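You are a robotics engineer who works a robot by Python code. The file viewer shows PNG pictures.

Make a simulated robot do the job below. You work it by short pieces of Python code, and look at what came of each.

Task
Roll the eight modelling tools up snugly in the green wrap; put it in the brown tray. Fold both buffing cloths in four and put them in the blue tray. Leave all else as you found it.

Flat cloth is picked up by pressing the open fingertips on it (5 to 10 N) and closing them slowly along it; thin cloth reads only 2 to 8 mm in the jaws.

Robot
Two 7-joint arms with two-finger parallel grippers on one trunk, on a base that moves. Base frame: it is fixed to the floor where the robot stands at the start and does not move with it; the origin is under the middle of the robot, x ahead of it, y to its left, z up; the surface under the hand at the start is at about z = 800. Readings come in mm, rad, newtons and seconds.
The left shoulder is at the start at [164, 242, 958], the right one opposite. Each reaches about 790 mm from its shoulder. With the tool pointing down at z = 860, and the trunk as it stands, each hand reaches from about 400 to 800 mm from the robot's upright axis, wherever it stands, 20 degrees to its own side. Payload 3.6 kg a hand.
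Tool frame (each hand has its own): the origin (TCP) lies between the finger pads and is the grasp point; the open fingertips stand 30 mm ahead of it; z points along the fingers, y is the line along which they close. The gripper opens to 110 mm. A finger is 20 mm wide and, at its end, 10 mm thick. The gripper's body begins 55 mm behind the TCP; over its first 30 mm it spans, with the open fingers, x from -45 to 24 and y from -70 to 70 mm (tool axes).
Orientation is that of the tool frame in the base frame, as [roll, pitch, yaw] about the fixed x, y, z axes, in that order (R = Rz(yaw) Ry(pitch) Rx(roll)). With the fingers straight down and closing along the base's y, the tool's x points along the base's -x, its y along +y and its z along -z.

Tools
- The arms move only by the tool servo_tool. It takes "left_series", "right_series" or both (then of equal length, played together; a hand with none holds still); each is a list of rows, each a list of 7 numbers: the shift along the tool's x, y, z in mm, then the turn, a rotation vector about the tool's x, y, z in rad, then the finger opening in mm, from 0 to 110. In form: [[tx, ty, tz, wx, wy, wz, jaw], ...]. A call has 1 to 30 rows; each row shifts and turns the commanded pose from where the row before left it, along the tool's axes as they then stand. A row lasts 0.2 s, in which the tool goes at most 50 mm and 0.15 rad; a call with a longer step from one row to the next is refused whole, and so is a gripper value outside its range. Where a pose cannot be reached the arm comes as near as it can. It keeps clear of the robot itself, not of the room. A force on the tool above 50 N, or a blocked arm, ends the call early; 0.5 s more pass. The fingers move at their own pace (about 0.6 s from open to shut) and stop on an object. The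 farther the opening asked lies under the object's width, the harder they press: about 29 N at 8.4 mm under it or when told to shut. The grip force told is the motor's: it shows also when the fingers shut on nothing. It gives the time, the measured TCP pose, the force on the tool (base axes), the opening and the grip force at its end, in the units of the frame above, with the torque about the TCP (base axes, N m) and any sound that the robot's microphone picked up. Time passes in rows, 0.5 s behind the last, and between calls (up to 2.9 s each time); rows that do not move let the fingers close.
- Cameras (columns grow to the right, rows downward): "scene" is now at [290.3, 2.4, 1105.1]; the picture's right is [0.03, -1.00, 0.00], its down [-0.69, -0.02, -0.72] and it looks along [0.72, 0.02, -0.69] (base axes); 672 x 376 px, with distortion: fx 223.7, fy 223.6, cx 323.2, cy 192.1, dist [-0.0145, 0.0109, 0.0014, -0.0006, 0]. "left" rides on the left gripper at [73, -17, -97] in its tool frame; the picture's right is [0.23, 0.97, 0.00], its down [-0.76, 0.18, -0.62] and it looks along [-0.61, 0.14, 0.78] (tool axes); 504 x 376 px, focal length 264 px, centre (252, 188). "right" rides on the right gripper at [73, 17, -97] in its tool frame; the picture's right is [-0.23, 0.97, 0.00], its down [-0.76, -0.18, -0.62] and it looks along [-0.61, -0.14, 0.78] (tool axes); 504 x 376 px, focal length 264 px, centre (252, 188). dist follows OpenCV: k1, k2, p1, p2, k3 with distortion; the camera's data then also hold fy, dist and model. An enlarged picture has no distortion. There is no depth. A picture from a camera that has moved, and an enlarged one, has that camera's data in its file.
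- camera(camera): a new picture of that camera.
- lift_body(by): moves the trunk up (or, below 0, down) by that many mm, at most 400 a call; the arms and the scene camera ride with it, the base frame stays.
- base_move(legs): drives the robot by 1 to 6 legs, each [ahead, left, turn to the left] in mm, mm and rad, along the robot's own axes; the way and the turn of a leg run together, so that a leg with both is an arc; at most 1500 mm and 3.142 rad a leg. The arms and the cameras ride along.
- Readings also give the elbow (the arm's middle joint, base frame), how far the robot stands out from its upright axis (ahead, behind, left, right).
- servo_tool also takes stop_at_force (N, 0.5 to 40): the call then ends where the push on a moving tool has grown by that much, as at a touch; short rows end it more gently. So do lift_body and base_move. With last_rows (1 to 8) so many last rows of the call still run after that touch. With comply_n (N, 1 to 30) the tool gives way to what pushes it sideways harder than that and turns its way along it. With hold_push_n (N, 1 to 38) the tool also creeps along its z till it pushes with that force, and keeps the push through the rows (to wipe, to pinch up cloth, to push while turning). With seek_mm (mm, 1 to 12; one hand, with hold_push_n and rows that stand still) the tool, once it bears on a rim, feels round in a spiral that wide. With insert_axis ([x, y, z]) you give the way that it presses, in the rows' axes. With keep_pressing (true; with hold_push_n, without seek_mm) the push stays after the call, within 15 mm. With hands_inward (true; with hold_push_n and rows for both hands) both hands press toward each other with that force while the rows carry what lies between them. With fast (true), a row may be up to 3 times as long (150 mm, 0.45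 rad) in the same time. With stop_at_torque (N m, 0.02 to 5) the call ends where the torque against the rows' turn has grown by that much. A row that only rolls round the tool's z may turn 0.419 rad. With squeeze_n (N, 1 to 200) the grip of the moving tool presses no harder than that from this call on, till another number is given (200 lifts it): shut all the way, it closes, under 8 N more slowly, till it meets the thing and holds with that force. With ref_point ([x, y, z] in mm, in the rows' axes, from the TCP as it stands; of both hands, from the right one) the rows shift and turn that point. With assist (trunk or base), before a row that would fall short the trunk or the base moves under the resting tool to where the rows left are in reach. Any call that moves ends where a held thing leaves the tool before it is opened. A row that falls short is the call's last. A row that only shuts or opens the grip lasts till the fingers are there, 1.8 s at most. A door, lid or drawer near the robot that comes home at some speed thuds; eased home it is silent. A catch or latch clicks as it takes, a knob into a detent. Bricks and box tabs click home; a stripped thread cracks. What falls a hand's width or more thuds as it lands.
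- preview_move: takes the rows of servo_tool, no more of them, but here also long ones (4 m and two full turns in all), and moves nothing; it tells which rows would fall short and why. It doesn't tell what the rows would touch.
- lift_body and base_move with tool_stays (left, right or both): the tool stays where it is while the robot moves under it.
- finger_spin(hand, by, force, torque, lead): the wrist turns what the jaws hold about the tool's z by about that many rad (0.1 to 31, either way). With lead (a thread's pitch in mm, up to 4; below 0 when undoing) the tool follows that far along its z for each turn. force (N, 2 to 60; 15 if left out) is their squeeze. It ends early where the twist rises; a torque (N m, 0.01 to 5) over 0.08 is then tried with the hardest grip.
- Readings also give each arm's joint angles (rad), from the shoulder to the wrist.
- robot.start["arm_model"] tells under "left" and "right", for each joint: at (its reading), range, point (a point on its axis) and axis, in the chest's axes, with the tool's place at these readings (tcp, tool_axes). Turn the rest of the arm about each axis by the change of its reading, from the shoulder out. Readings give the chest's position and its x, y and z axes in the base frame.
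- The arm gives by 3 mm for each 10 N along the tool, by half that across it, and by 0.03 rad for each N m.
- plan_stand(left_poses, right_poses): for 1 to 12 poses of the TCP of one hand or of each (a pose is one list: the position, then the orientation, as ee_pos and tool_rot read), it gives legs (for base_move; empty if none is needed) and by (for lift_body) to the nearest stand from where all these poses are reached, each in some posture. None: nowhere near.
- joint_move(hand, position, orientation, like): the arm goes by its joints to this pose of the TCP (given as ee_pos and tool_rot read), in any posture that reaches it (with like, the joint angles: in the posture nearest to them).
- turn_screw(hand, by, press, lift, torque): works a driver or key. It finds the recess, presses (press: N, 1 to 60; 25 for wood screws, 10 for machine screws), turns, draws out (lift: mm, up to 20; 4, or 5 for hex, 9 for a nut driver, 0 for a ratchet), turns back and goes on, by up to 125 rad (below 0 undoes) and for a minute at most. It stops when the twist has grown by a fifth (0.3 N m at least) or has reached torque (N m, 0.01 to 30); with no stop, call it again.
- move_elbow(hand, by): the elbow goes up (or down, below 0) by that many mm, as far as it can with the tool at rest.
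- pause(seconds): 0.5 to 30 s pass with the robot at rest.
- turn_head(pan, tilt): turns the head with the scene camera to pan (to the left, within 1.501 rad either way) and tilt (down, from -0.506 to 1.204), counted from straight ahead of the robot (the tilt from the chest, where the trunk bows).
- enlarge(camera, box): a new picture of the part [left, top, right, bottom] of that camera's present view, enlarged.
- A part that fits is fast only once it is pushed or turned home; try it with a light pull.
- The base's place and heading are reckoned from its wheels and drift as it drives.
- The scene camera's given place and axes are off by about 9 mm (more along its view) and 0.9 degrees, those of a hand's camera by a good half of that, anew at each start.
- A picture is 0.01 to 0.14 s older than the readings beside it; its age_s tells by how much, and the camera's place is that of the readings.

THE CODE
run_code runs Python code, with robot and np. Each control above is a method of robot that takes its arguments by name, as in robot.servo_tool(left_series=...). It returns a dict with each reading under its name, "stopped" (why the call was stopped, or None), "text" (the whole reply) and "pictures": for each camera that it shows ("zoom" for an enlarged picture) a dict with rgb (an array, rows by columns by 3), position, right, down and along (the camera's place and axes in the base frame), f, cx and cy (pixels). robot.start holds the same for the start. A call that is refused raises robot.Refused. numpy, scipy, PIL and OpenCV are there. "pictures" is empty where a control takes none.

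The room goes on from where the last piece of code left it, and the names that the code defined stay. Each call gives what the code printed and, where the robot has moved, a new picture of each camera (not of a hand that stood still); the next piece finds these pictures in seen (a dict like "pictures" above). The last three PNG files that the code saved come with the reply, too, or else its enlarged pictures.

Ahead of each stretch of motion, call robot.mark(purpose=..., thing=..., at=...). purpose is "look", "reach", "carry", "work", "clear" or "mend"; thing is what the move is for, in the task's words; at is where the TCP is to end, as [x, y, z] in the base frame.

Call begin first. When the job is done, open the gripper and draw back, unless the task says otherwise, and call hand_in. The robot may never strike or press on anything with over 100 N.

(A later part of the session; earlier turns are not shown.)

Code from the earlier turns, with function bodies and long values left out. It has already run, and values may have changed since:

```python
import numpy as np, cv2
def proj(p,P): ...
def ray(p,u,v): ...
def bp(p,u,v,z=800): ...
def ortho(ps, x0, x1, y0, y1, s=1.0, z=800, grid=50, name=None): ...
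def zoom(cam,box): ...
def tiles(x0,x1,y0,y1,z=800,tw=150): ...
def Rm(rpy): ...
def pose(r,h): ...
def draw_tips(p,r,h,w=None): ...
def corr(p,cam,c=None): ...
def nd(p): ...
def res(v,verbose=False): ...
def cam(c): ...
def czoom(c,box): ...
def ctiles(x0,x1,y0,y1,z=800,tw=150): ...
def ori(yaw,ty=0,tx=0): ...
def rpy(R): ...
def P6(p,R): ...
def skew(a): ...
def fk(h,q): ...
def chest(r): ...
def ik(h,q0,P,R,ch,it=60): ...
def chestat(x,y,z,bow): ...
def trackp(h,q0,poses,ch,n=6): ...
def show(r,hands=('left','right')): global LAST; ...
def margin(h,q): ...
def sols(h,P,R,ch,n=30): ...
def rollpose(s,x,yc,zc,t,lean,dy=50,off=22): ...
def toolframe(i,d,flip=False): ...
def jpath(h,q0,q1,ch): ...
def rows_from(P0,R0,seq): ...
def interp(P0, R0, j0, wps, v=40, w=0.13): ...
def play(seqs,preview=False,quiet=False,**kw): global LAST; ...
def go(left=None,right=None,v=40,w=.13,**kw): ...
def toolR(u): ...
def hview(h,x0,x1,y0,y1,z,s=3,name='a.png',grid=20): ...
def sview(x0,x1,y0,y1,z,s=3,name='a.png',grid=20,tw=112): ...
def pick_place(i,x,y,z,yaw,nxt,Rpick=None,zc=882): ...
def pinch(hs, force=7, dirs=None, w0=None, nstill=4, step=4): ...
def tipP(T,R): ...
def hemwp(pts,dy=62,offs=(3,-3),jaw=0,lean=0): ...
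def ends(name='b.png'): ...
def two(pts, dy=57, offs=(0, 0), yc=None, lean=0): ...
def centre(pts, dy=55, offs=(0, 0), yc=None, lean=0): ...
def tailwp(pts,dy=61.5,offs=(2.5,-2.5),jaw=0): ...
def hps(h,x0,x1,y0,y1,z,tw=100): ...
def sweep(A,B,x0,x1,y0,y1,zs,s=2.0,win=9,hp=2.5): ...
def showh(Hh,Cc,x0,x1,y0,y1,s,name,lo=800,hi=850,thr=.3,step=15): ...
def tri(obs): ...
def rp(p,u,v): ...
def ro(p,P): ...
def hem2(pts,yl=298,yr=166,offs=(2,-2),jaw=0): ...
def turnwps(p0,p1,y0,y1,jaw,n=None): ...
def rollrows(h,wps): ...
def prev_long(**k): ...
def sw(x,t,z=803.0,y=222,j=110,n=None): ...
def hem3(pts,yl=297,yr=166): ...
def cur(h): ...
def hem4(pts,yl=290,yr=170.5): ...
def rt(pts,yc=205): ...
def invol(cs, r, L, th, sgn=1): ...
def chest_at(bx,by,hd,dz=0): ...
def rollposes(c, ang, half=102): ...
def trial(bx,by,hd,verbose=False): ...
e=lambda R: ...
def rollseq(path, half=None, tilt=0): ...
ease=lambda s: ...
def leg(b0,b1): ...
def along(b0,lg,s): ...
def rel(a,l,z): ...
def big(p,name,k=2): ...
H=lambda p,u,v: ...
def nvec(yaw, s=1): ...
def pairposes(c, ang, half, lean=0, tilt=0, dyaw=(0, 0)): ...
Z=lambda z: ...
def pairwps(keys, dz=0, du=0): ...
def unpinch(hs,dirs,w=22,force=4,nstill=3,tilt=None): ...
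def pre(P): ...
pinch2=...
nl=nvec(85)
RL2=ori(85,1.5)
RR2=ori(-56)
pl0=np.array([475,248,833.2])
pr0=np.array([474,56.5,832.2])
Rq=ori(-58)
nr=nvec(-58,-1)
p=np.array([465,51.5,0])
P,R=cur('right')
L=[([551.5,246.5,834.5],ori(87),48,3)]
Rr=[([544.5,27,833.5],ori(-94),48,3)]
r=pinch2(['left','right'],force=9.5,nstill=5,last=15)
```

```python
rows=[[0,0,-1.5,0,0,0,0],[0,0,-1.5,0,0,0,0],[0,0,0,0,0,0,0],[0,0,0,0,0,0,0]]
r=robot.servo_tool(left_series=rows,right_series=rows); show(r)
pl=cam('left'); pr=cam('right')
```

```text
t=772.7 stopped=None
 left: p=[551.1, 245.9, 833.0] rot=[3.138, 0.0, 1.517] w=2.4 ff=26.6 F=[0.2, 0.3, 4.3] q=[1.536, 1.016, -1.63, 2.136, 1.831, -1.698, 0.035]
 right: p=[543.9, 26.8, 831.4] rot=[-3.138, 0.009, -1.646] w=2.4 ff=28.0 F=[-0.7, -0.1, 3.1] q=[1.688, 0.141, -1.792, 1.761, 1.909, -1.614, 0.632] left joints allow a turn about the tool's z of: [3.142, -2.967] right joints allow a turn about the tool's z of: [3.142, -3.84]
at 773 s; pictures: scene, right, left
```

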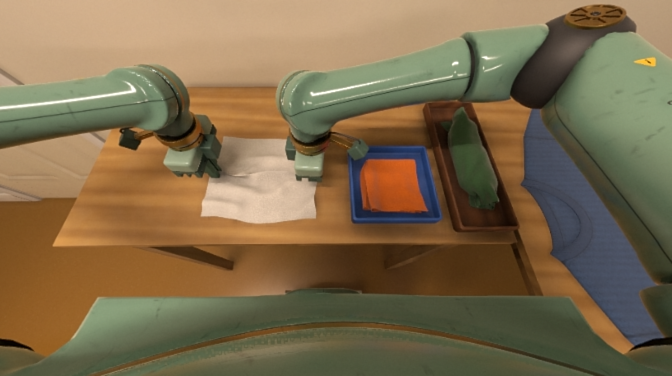

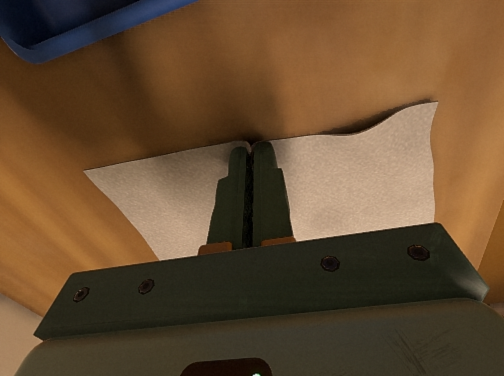

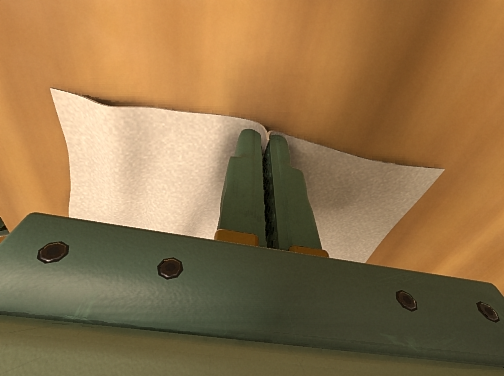

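```python
ANG=35; U=np.array([np.cos(np.radians(ANG)),np.sin(np.radians(ANG)),0]); C=np.array([574,124,0.]); hf=110.2
robot.mark(purpose='work',thing='white buffing cloth',at=list(C+54*U+Z(838)))
keys=[([547.5,136.3,830],-2.3,109.9,0,2),([547,135,885],0,hf,0,3),([542,126,925],8,hf,0,2),(C-64*U+Z(933),ANG-2,hf,0,5),
      (C-62*U+Z(916),ANG,hf,0,2),(C-46*U+Z(897),ANG,hf,0,2),(C-2*U+Z(865),ANG,hf,0,4),(C+38*U+Z(827),ANG,hf,0,4),(C+54*U+Z(807.5),ANG,hf,0,3)]
W=pairwps(keys)
r=go(left=W['left'],right=W['right'],preview=True)
if 'every row' in r['text']:
    r=go(left=W['left'],right=W['right'])
    sview(420,760,-40,290,803,s=3,name='c.png',grid=20)
    ends('b.png')
```

```text
every row is in reach
t=778.6 stopped=None
 left: p=[554.8, 245.6, 836.8] rot=[3.141, 0.002, 2.183] w=2.4 ff=26.4 F=[-1.1, 0.0, 1.7] q=[1.641, 1.004, -1.735, 2.124, 1.847, -1.639, 0.679]
 right: p=[681.3, 64.5, 835.6] rot=[3.14, -0.002, -0.958] w=2.4 ff=27.7 F=[0.1, 0.4, 1.8] q=[1.56, -0.115, -1.545, 0.967, 1.923, -1.801, -0.531] left joints allow a turn about the tool's z of: [3.665, -2.269] right joints allow a turn about the tool's z of: [4.014, -2.443]
at 779 s; pictures: scene, right, left, c.png, b.png
```

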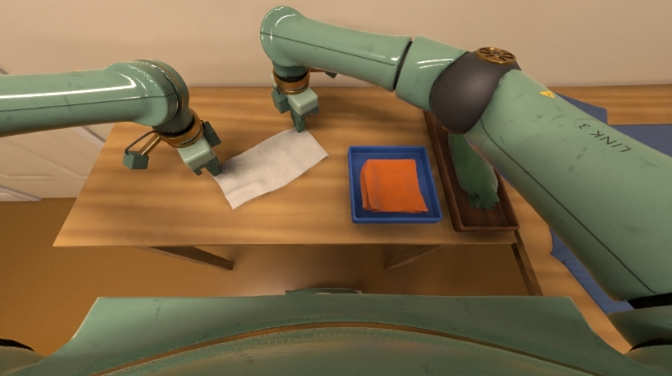

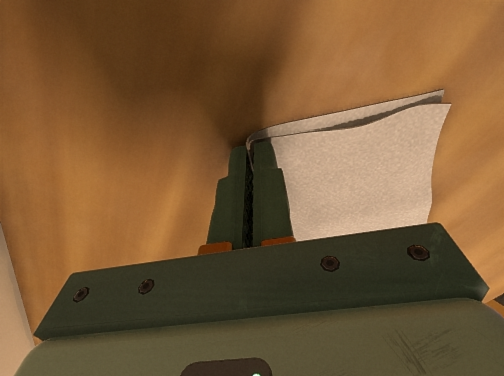

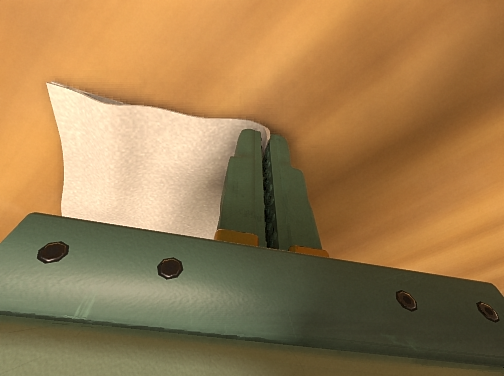

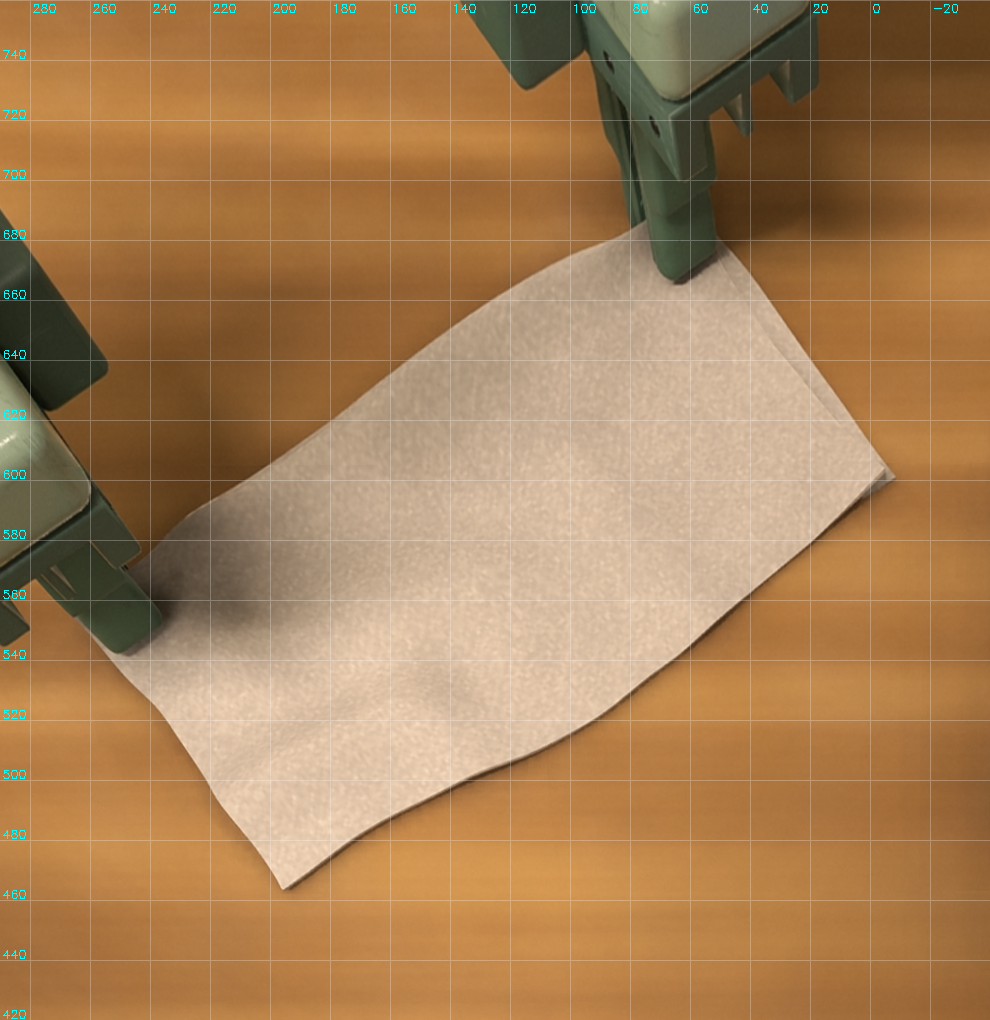

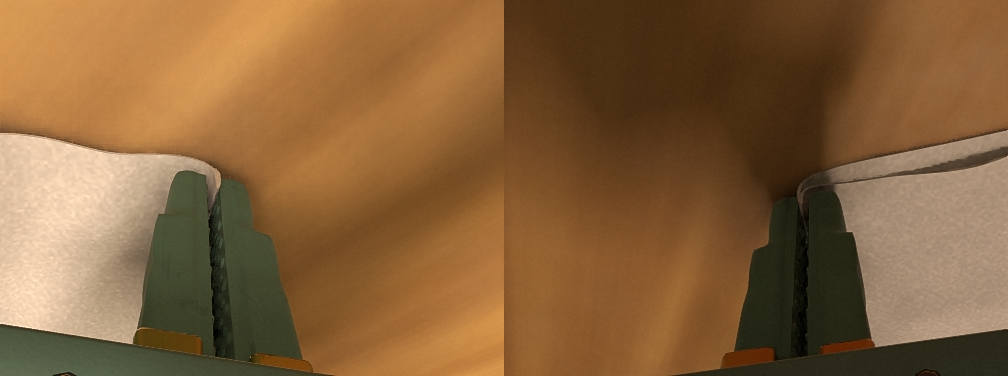

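```python
robot.mark(purpose='clear',thing='white buffing cloth',at=list(C+78*U+Z(860)))
keys=[(C+64*U+Z(807.5),ANG,hf,22,2),(C+64*U+Z(806.5),ANG,hf,22,1),(C+79*U+Z(806.5),ANG,hf,22,3),(C+76*U+Z(826),ANG,hf,24,2)]
W=pairwps(keys)
r=go(left=W['left'],right=W['right'],preview=True)
if 'every row' in r['text']:
    r=go(left=W['left'],right=W['right'],quiet=True)
    C2=np.array([579,127.5,0.]); A2=-56
    robot.mark(purpose='reach',thing='white buffing cloth',at=[579,127,870])
    keys=[([620,155,862],22,104,30,2),([595,138,872],-15,80,40,5,3),(C2+Z(850),A2,52,50,6,6)]
    W=pairwps(keys)
    r=go(left=W['left'],right=W['right'],preview=True)
    if 'every row' in r['text']:
        r=go(left=W['left'],right=W['right'])
        hview('left',530,720,45,285,804,s=4,name='a.png',grid=10)
        hview('right',440,630,-20,220,804,s=4,name='b.png',grid=10)
```

```text
every row is in reach
every row is in reach
t=784.8 stopped=None
 left: p=[624.5, 157.8, 880.2] rot=[-3.138, 0.103, 0.59] w=50.8 ff=0.1 F=[-0.8, 0.0, 0.6] q=[1.585, 0.661, -1.475, 1.765, 2.129, -1.906, -0.843]
 right: p=[533.3, 97.0, 879.3] rot=[-3.14, 0.105, -2.547] w=51.2 ff=0.0 F=[0.1, 0.2, 0.9] q=[1.854, -0.058, -1.806, 1.691, 1.962, -1.525, 1.614] left joints allow a turn about the tool's z of: [2.618, -4.363] right joints allow a turn about the tool's z of: [1.92, -4.887]
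at 785 s; pictures: scene, right, left, a.png, b.png
```

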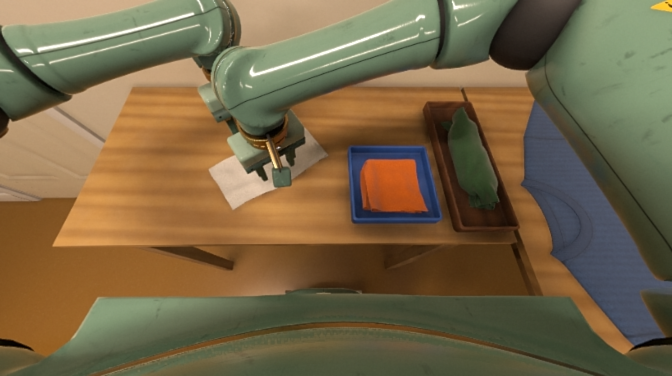

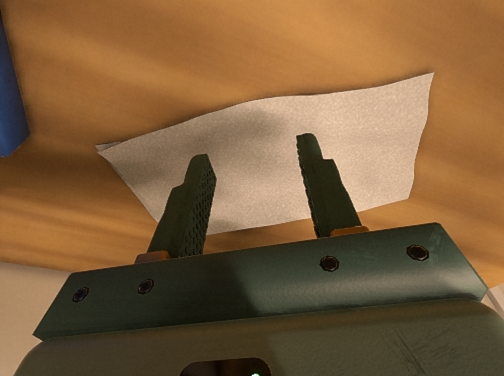

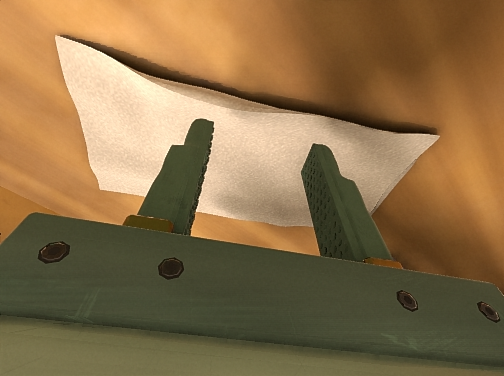

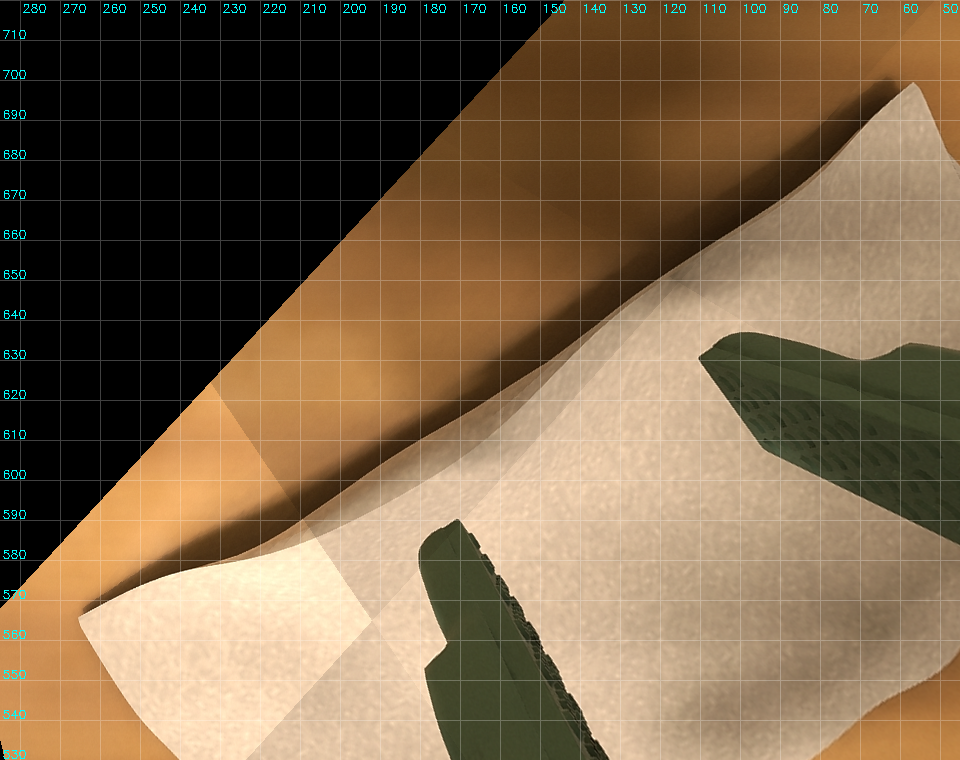

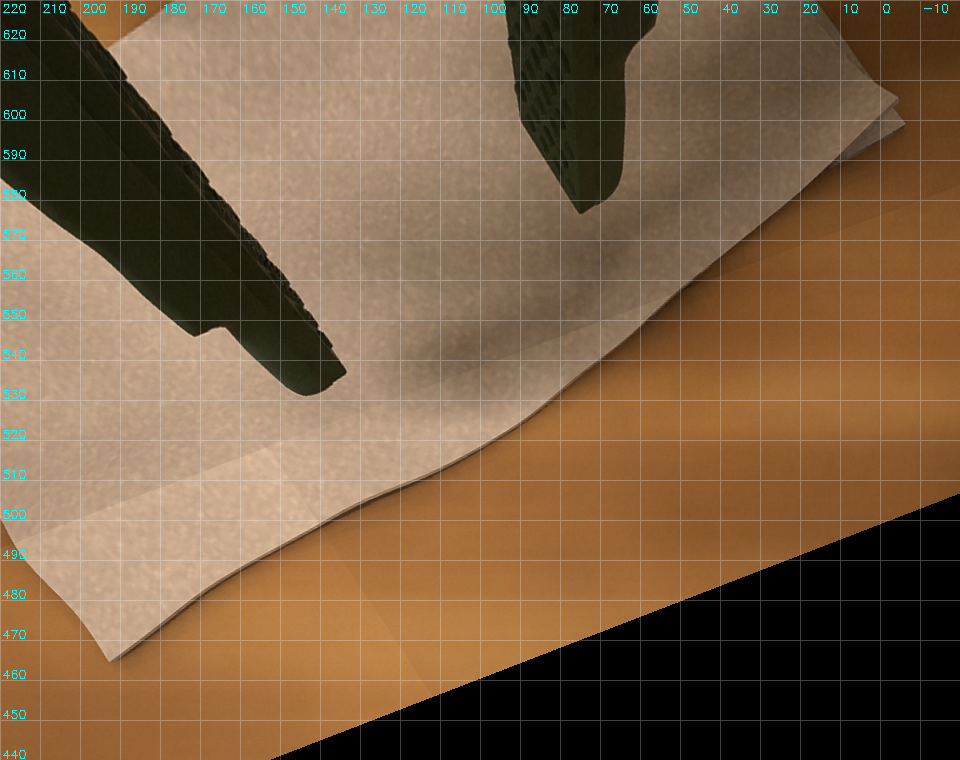

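```python
C2=np.array([579,125,0.]); A2=-56.7
keys=[(C2+Z(822),A2,46,50,2,6.5),(C2+Z(806.5),A2,45.5,50,2,6.5)]
W=pairwps(keys)
r=go(left=W['left'],right=W['right'],preview=True)
if 'every row' in r['text']:
    r=go(left=W['left'],right=W['right'])
    seqs={}
    for h in ('left','right'):
        P,R=cur(h); seqs[h]=[(P,R,50)]*7+[(P,R,j) for j in (47,44,41,38,35,32,29,26,23)]+[(P,R,23)]
    r=play(seqs,hold_push_n=9.5)
    ends('a.png')
```

```text
every row is in reach
t=786.5 stopped=None
 left: p=[619.9, 152.5, 836.9] rot=[3.14, 0.114, 0.583] w=49.8 ff=0.1 F=[-0.7, -0.1, 0.9] q=[1.482, 0.644, -1.475, 1.742, 2.011, -1.833, -0.895]
 right: p=[538.0, 98.9, 835.9] rot=[-3.14, 0.114, -2.56] w=51.2 ff=0.0 F=[-0.5, 0.0, 0.9] q=[1.763, -0.075, -1.862, 1.641, 1.845, -1.471, 1.602] left joints allow a turn about the tool's z of: [2.269, -4.363] right joints allow a turn about the tool's z of: [1.745, -4.712]
t=791.4 stopped=None
 left: p=[619.0, 150.7, 834.2] rot=[3.135, 0.11, 0.583] w=23.2 ff=1.0 F=[0.1, -1.3, 10.2] q=[1.471, 0.642, -1.473, 1.742, 1.993, -1.822, -0.899]
 right: p=[537.8, 99.4, 832.5] rot=[3.14, 0.117, -2.567] w=22.6 ff=0.7 F=[0.1, 0.0, 9.2] q=[1.754, -0.077, -1.866, 1.635, 1.833, -1.463, 1.604] left joints allow a turn about the tool's z of: [2.269, -4.363] right joints allow a turn about the tool's z of: [1.745, -4.712]
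at 791 s; pictures: scene, right, left, a.png
```

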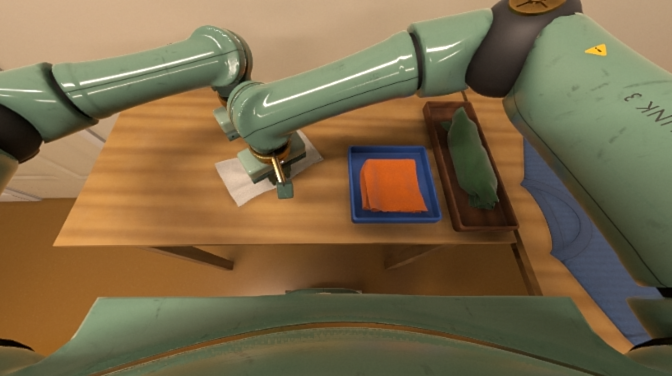

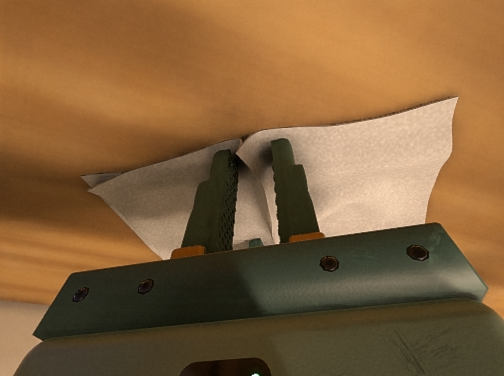

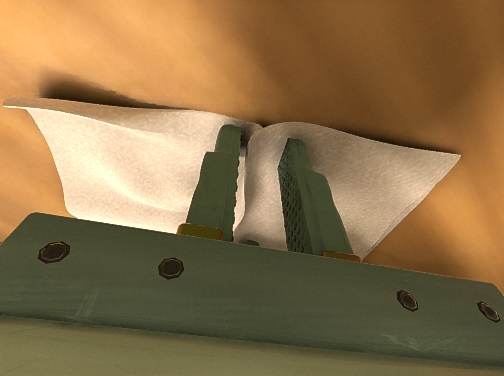

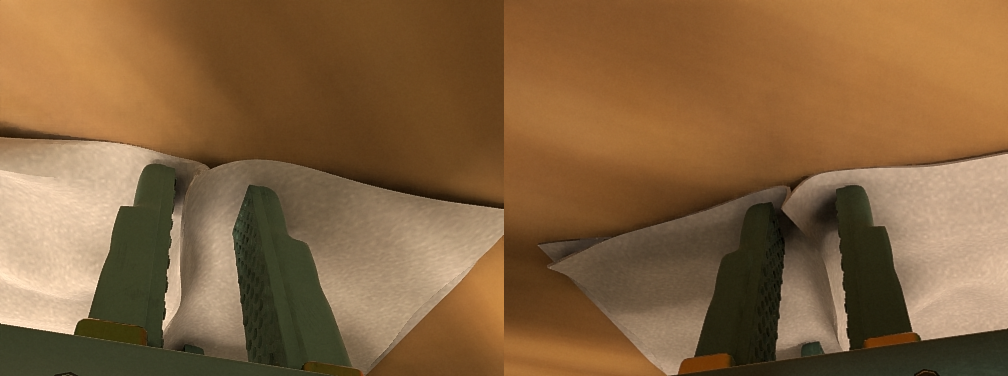

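```python
seqs={}
for h in ('left','right'):
    P,R=cur(h); seqs[h]=[(P,R,23)]*2+[(P,R,j) for j in (19,15,0,0)]
r=play(seqs,hold_push_n=6)
rows=[[0,0,-1.5,0,0,0,0],[0,0,-1.5,0,0,0,0],[0,0,0,0,0,0,0]]
r=robot.servo_tool(left_series=rows,right_series=rows); show(r)
if max(r['left_width'],r['right_width'])<10 and min(r['left_width'],r['right_width'])>1.5 and min(r['left_finger_force'],r['right_finger_force'])>3:
    robot.mark(purpose='work',thing='white buffing cloth',at=[578,110,970])
    keys=[(C2+Z(830),A2,45.3,0,2,6.5),(C2+Z(890),A2,45.5,0,3,6.5),(C2+[0,-8,942],A2+6,45.5,0,3,6.5)]
    W=pairwps(keys)
    r=go(left=W['left'],right=W['right'],preview=True)
    if 'every row' in r['text']: r=go(left=W['left'],right=W['right'])
ends('a.png')
sview(400,660,-270,-20,820,s=3.5,name='c.png',grid=20)
```

```text
t=797.8 stopped=None
 left: p=[618.9, 151.4, 834.8] rot=[3.136, 0.113, 0.583] w=8.4 ff=9.1 F=[-1.6, 0.5, 6.9] q=[1.475, 0.644, -1.473, 1.744, 2.002, -1.826, -0.897]
 right: p=[538.3, 98.9, 832.8] rot=[3.136, 0.117, -2.567] w=6.4 ff=5.2 F=[-0.2, -0.1, 3.9] q=[1.754, -0.072, -1.864, 1.639, 1.833, -1.459, 1.602] left joints allow a turn about the tool's z of: [2.269, -4.363] right joints allow a turn about the tool's z of: [1.745, -4.712]
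t=798.5 stopped=None
 left: p=[618.8, 151.9, 836.6] rot=[3.136, 0.113, 0.583] w=7.6 ff=7.1 F=[-1.7, -0.5, 1.9] q=[1.48, 0.646, -1.473, 1.747, 2.007, -1.829, -0.894]
 right: p=[538.4, 98.0, 833.9] rot=[3.137, 0.119, -2.569] w=6.2 ff=4.4 F=[0.6, 0.8, 0.5] q=[1.758, -0.068, -1.864, 1.646, 1.833, -1.461, 1.607] left joints allow a turn about the tool's z of: [2.269, -4.363] right joints allow a turn about the tool's z of: [1.745, -4.712]
every row is in reach
t=800.6 stopped=None
 left: p=[617.4, 148.5, 971.5] rot=[-3.138, 0.11, 0.686] w=2.6 ff=29.7 F=[-1.3, -0.3, -0.1] q=[1.817, 0.658, -1.496, 1.798, 2.391, -2.0, -0.644]
 right: p=[541.8, 87.3, 971.7] rot=[-3.14, 0.11, -2.45] w=6.2 ff=4.7 F=[0.2, 0.3, 0.7] q=[2.026, 0.003, -1.681, 1.712, 2.199, -1.642, 1.497] left joints allow a turn about the tool's z of: [2.967, -4.363] right joints allow a turn about the tool's z of: [2.269, -5.061]
at 802 s; pictures: scene, right, left, a.png, c.png
```

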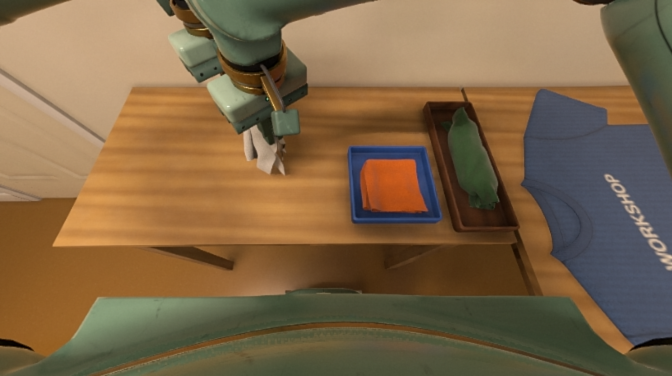

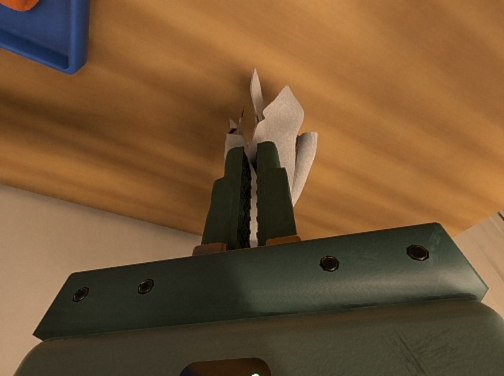

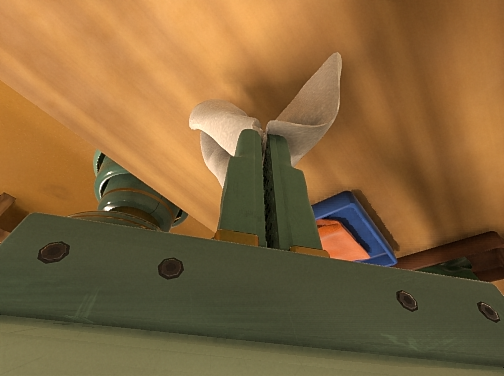

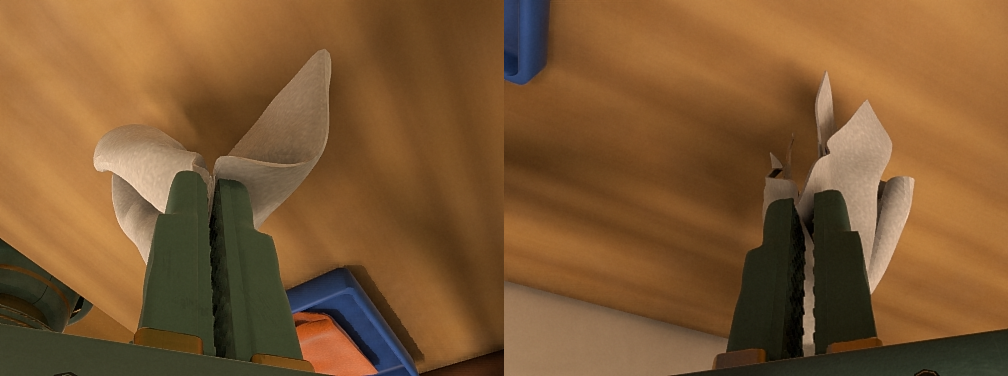

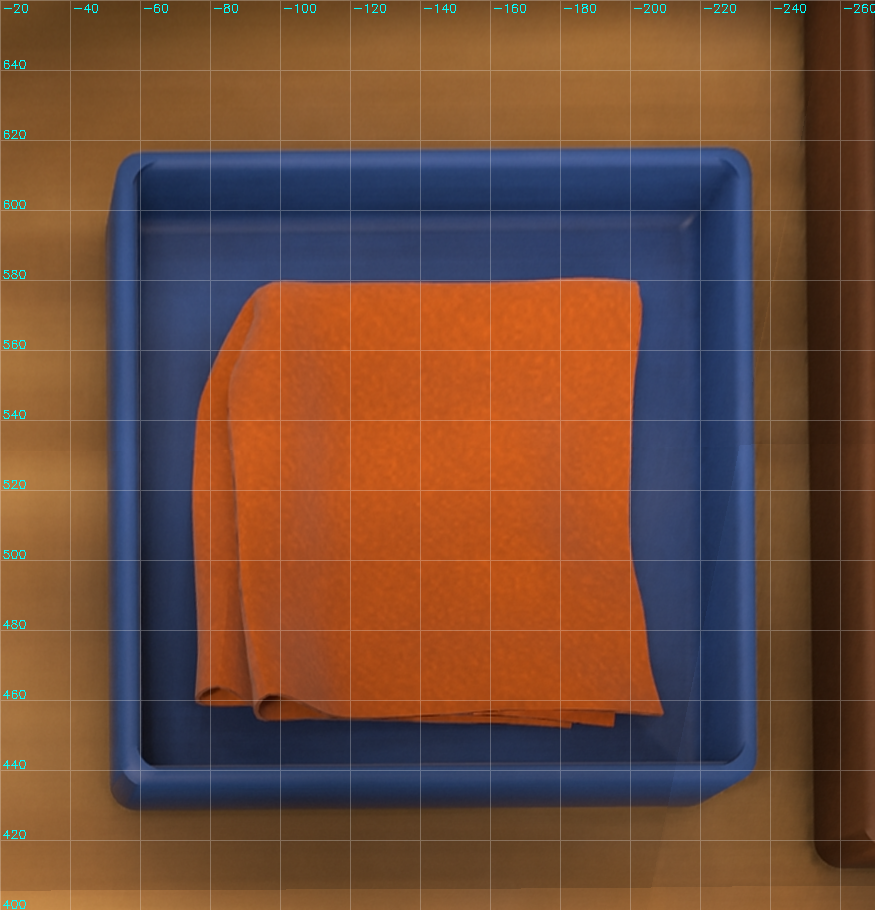

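```python
robot.mark(purpose='carry',thing='white buffing cloth',at=[567,-144,850])
keys=[([555,70,948],-38,45.6,0,3,6.5,4),([475,-60,950],-12,45.6,0,6,6.5,22),([412,-143,940],0,45.6,0,5,6.5,38)]
W=pairwps(keys)
r=go(left=W['left'],right=W['right'],preview=True)
if 'every row' in r['text']: r=go(left=W['left'],right=W['right'])
ends('a.png')
zs=czoom('scene',[320,160,480,280]); big(zs,'b.png')
```

```text
every row is in reach
t=804.9 stopped=None
 left: p=[431.2, -95.2, 965.1] rot=[-2.475, 0.087, 1.645] w=2.6 ff=28.5 F=[-0.8, -1.6, 2.4] q=[1.85, 0.003, -1.665, 1.641, 2.779, -1.602, 0.466]
 right: p=[429.3, -192.8, 963.2] rot=[2.475, 0.091, -1.643] w=6.0 ff=3.9 F=[-0.9, 0.8, 0.3] q=[1.899, 0.948, -1.744, 2.21, 2.862, -1.911, 0.305] left joints allow a turn about the tool's z of: [4.363, -2.618] right joints allow a turn about the tool's z of: [2.967, -3.316]
at 805 s; pictures: scene, right, left, a.png, b.png
```

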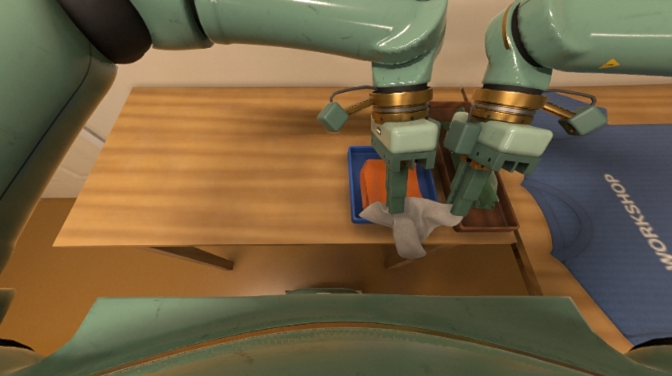

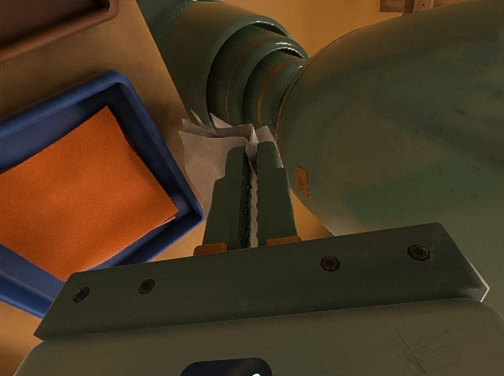

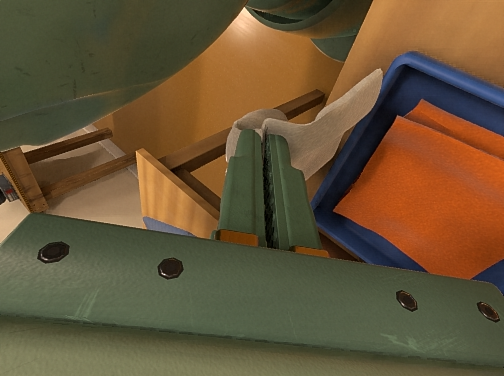

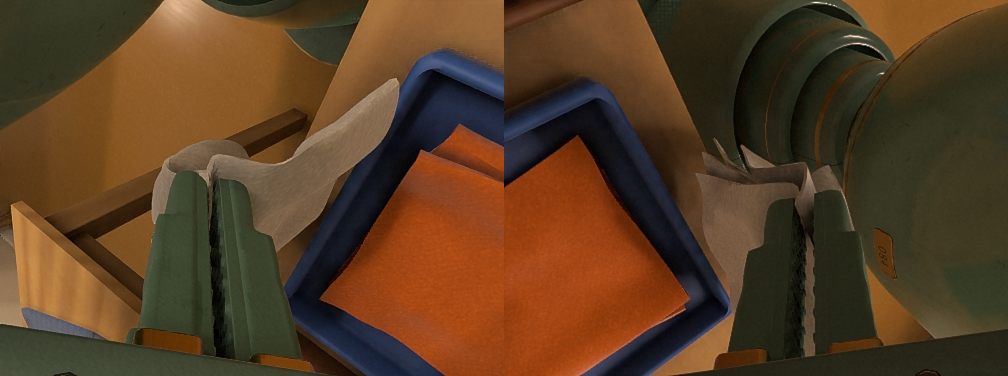

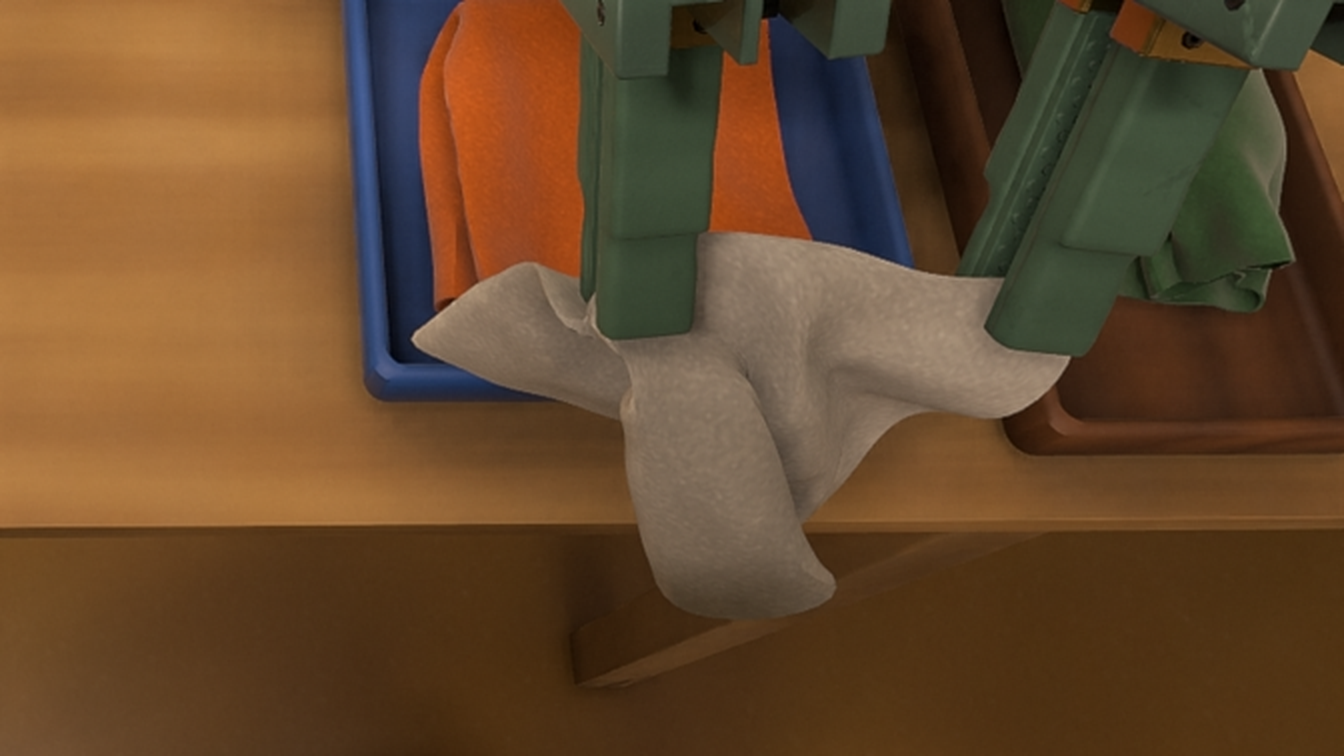

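```python
print(cur('left'), cur('right'))
```

```text
(array([431.2, -95.2, 965.1]), array([[-0.074,  0.788, -0.612],
       [ 0.993,  0.005, -0.114],
       [-0.087, -0.616, -0.783]])) (array([ 429.3, -192.8,  963.2]), array([[-0.072, -0.788, -0.612],
       [-0.993,  0.001,  0.116],
       [-0.091,  0.616, -0.783]]))
at 805 s; pictures: none, as the robot has not moved
```

```python
zs=czoom('scene',[250,100,500,290]); big(zs,'a.png')
pl=cam('left'); big(pl,'b.png')
pr=cam('right'); big(pr,'c.png')
print(zs['rgb'].shape)
```

```text
(378, 672, 3)
at 806 s; pictures: a.png, b.png, c.png
```

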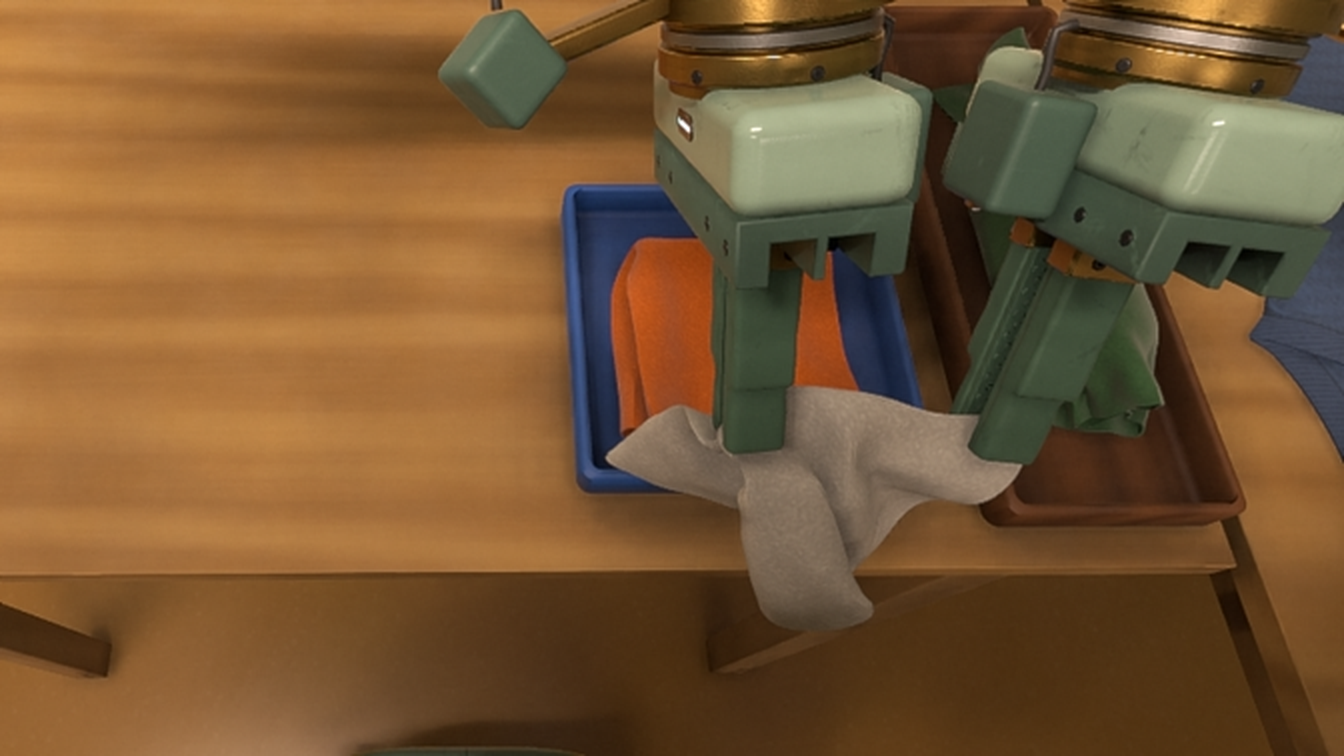

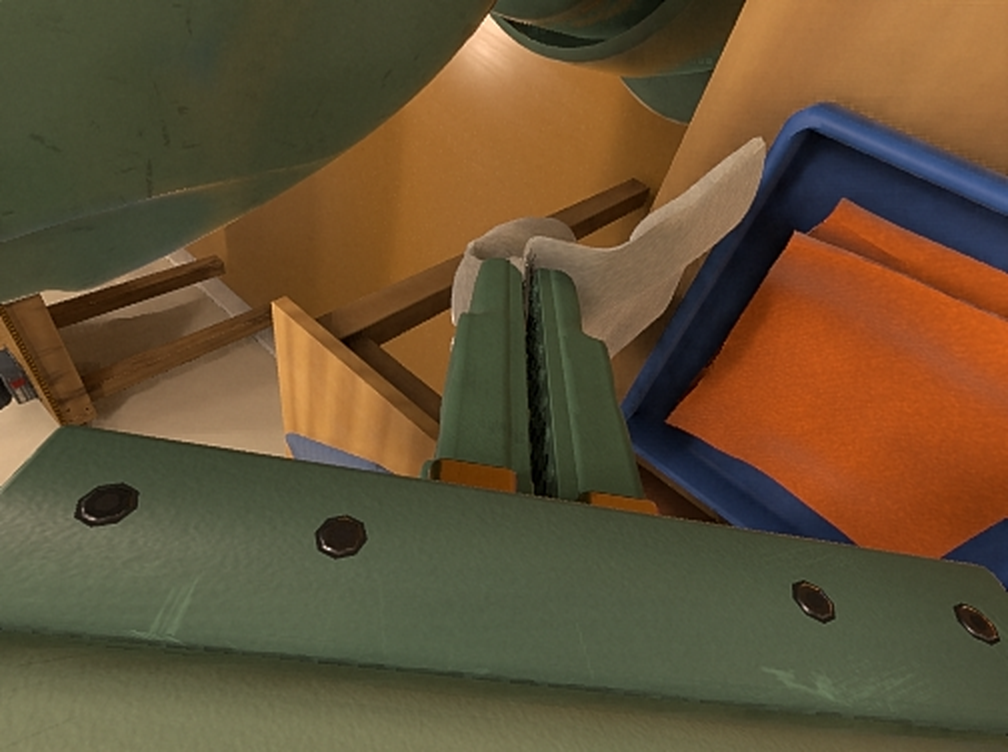

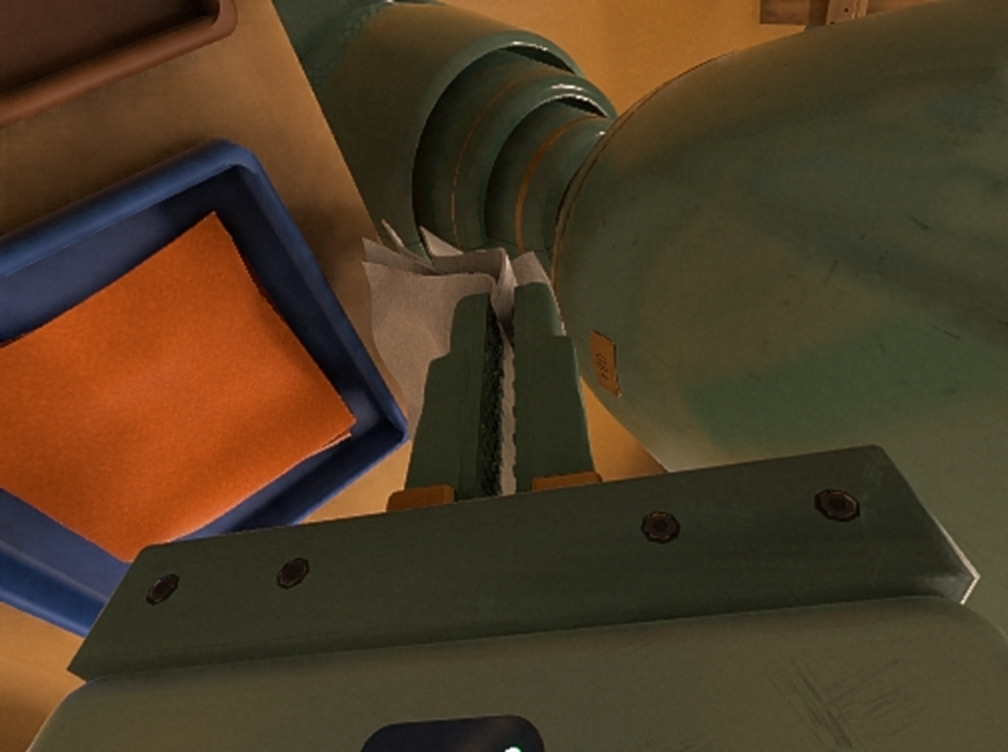

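```python
print('flared corner',tri([H(zs,606,458),H(pl,762,138)]))
print('orange corner', tri([H(zs,622,436),H(pl,843,198)]))
YB=-145
keys=[([394,YB,936],0,45.6,0,2,6.5,38),([394,YB,915],0,45.6,0,2,6.5,40)]
W=pairwps(keys)
r=go(left=W['left'],right=W['right'],preview=True)
keys=[([394,YB,936],0,45.6,0,2,6.5,38),([394,YB,915],0,45.6,0,2,6.5,40),([440,YB,893],0,45.6,0,3,6.5,40),([490,YB,868],0,45.6,0,3,6.5,38)]
W=pairwps(keys)
r=go(left=W['left'],right=W['right'],preview=True)
```

```text
flared corner (array([432.5, -60. , 862. ]), [0.2, 0.2])
orange corner (array([460. , -76.9, 816.3]), [0.4, 0.4])
every row is in reach
every row is in reach
at 806 s; pictures: scene
```

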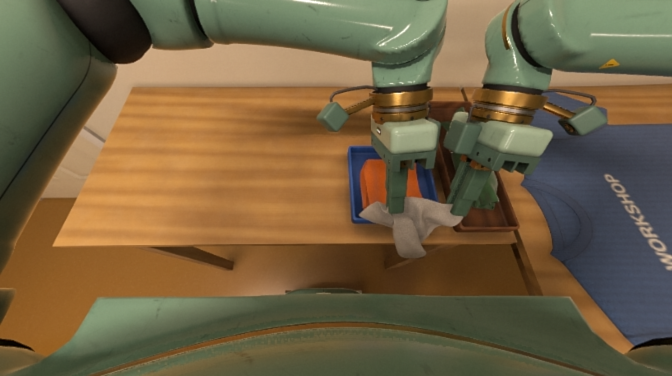

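```python
keys=[([394,-147,928],0,45.6,0,2,6.5,38),([390,-149,900],0,45.6,0,2,6.5,40),([410,-149,886],0,45.6,0,2,6.5,40),([450,-148,876],0,45.6,0,3,6.5,40),([490,-147,864],0,45.6,0,3,6.5,38)]
W=pairwps(keys)
r=go(left=W['left'],right=W['right'],preview=True)
if 'every row' in r['text']:
    robot.mark(purpose='carry',thing='white buffing cloth',at=[float(v) for v in W['left'][-1][0]])
    r=go(left=W['left'],right=W['right'])
    zs=czoom('scene',[280,110,500,270]); big(zs,'a.png')
    pl=cam('left'); big(pl,'b.png')
    pr=cam('right'); big(pr,'c.png')
```

```text
every row is in reach
t=809.1 stopped=None
 left: p=[508.6, -97.8, 887.3] rot=[-2.475, 0.096, 1.639] w=2.6 ff=29.1 F=[-1.0, -2.0, 2.6] q=[1.635, -0.058, -1.665, 1.265, 2.7, -1.815, 0.3]
 right: p=[508.9, -195.6, 886.6] rot=[2.477, 0.091, -1.639] w=6.0 ff=3.3 F=[-0.1, 0.9, 0.2] q=[1.712, 0.805, -1.759, 1.838, 2.726, -1.955, 0.094] left joints allow a turn about the tool's z of: [4.014, -2.793] right joints allow a turn about the tool's z of: [3.316, -3.491]
at 809 s; pictures: scene, right, left, a.png, b.png, c.png
```

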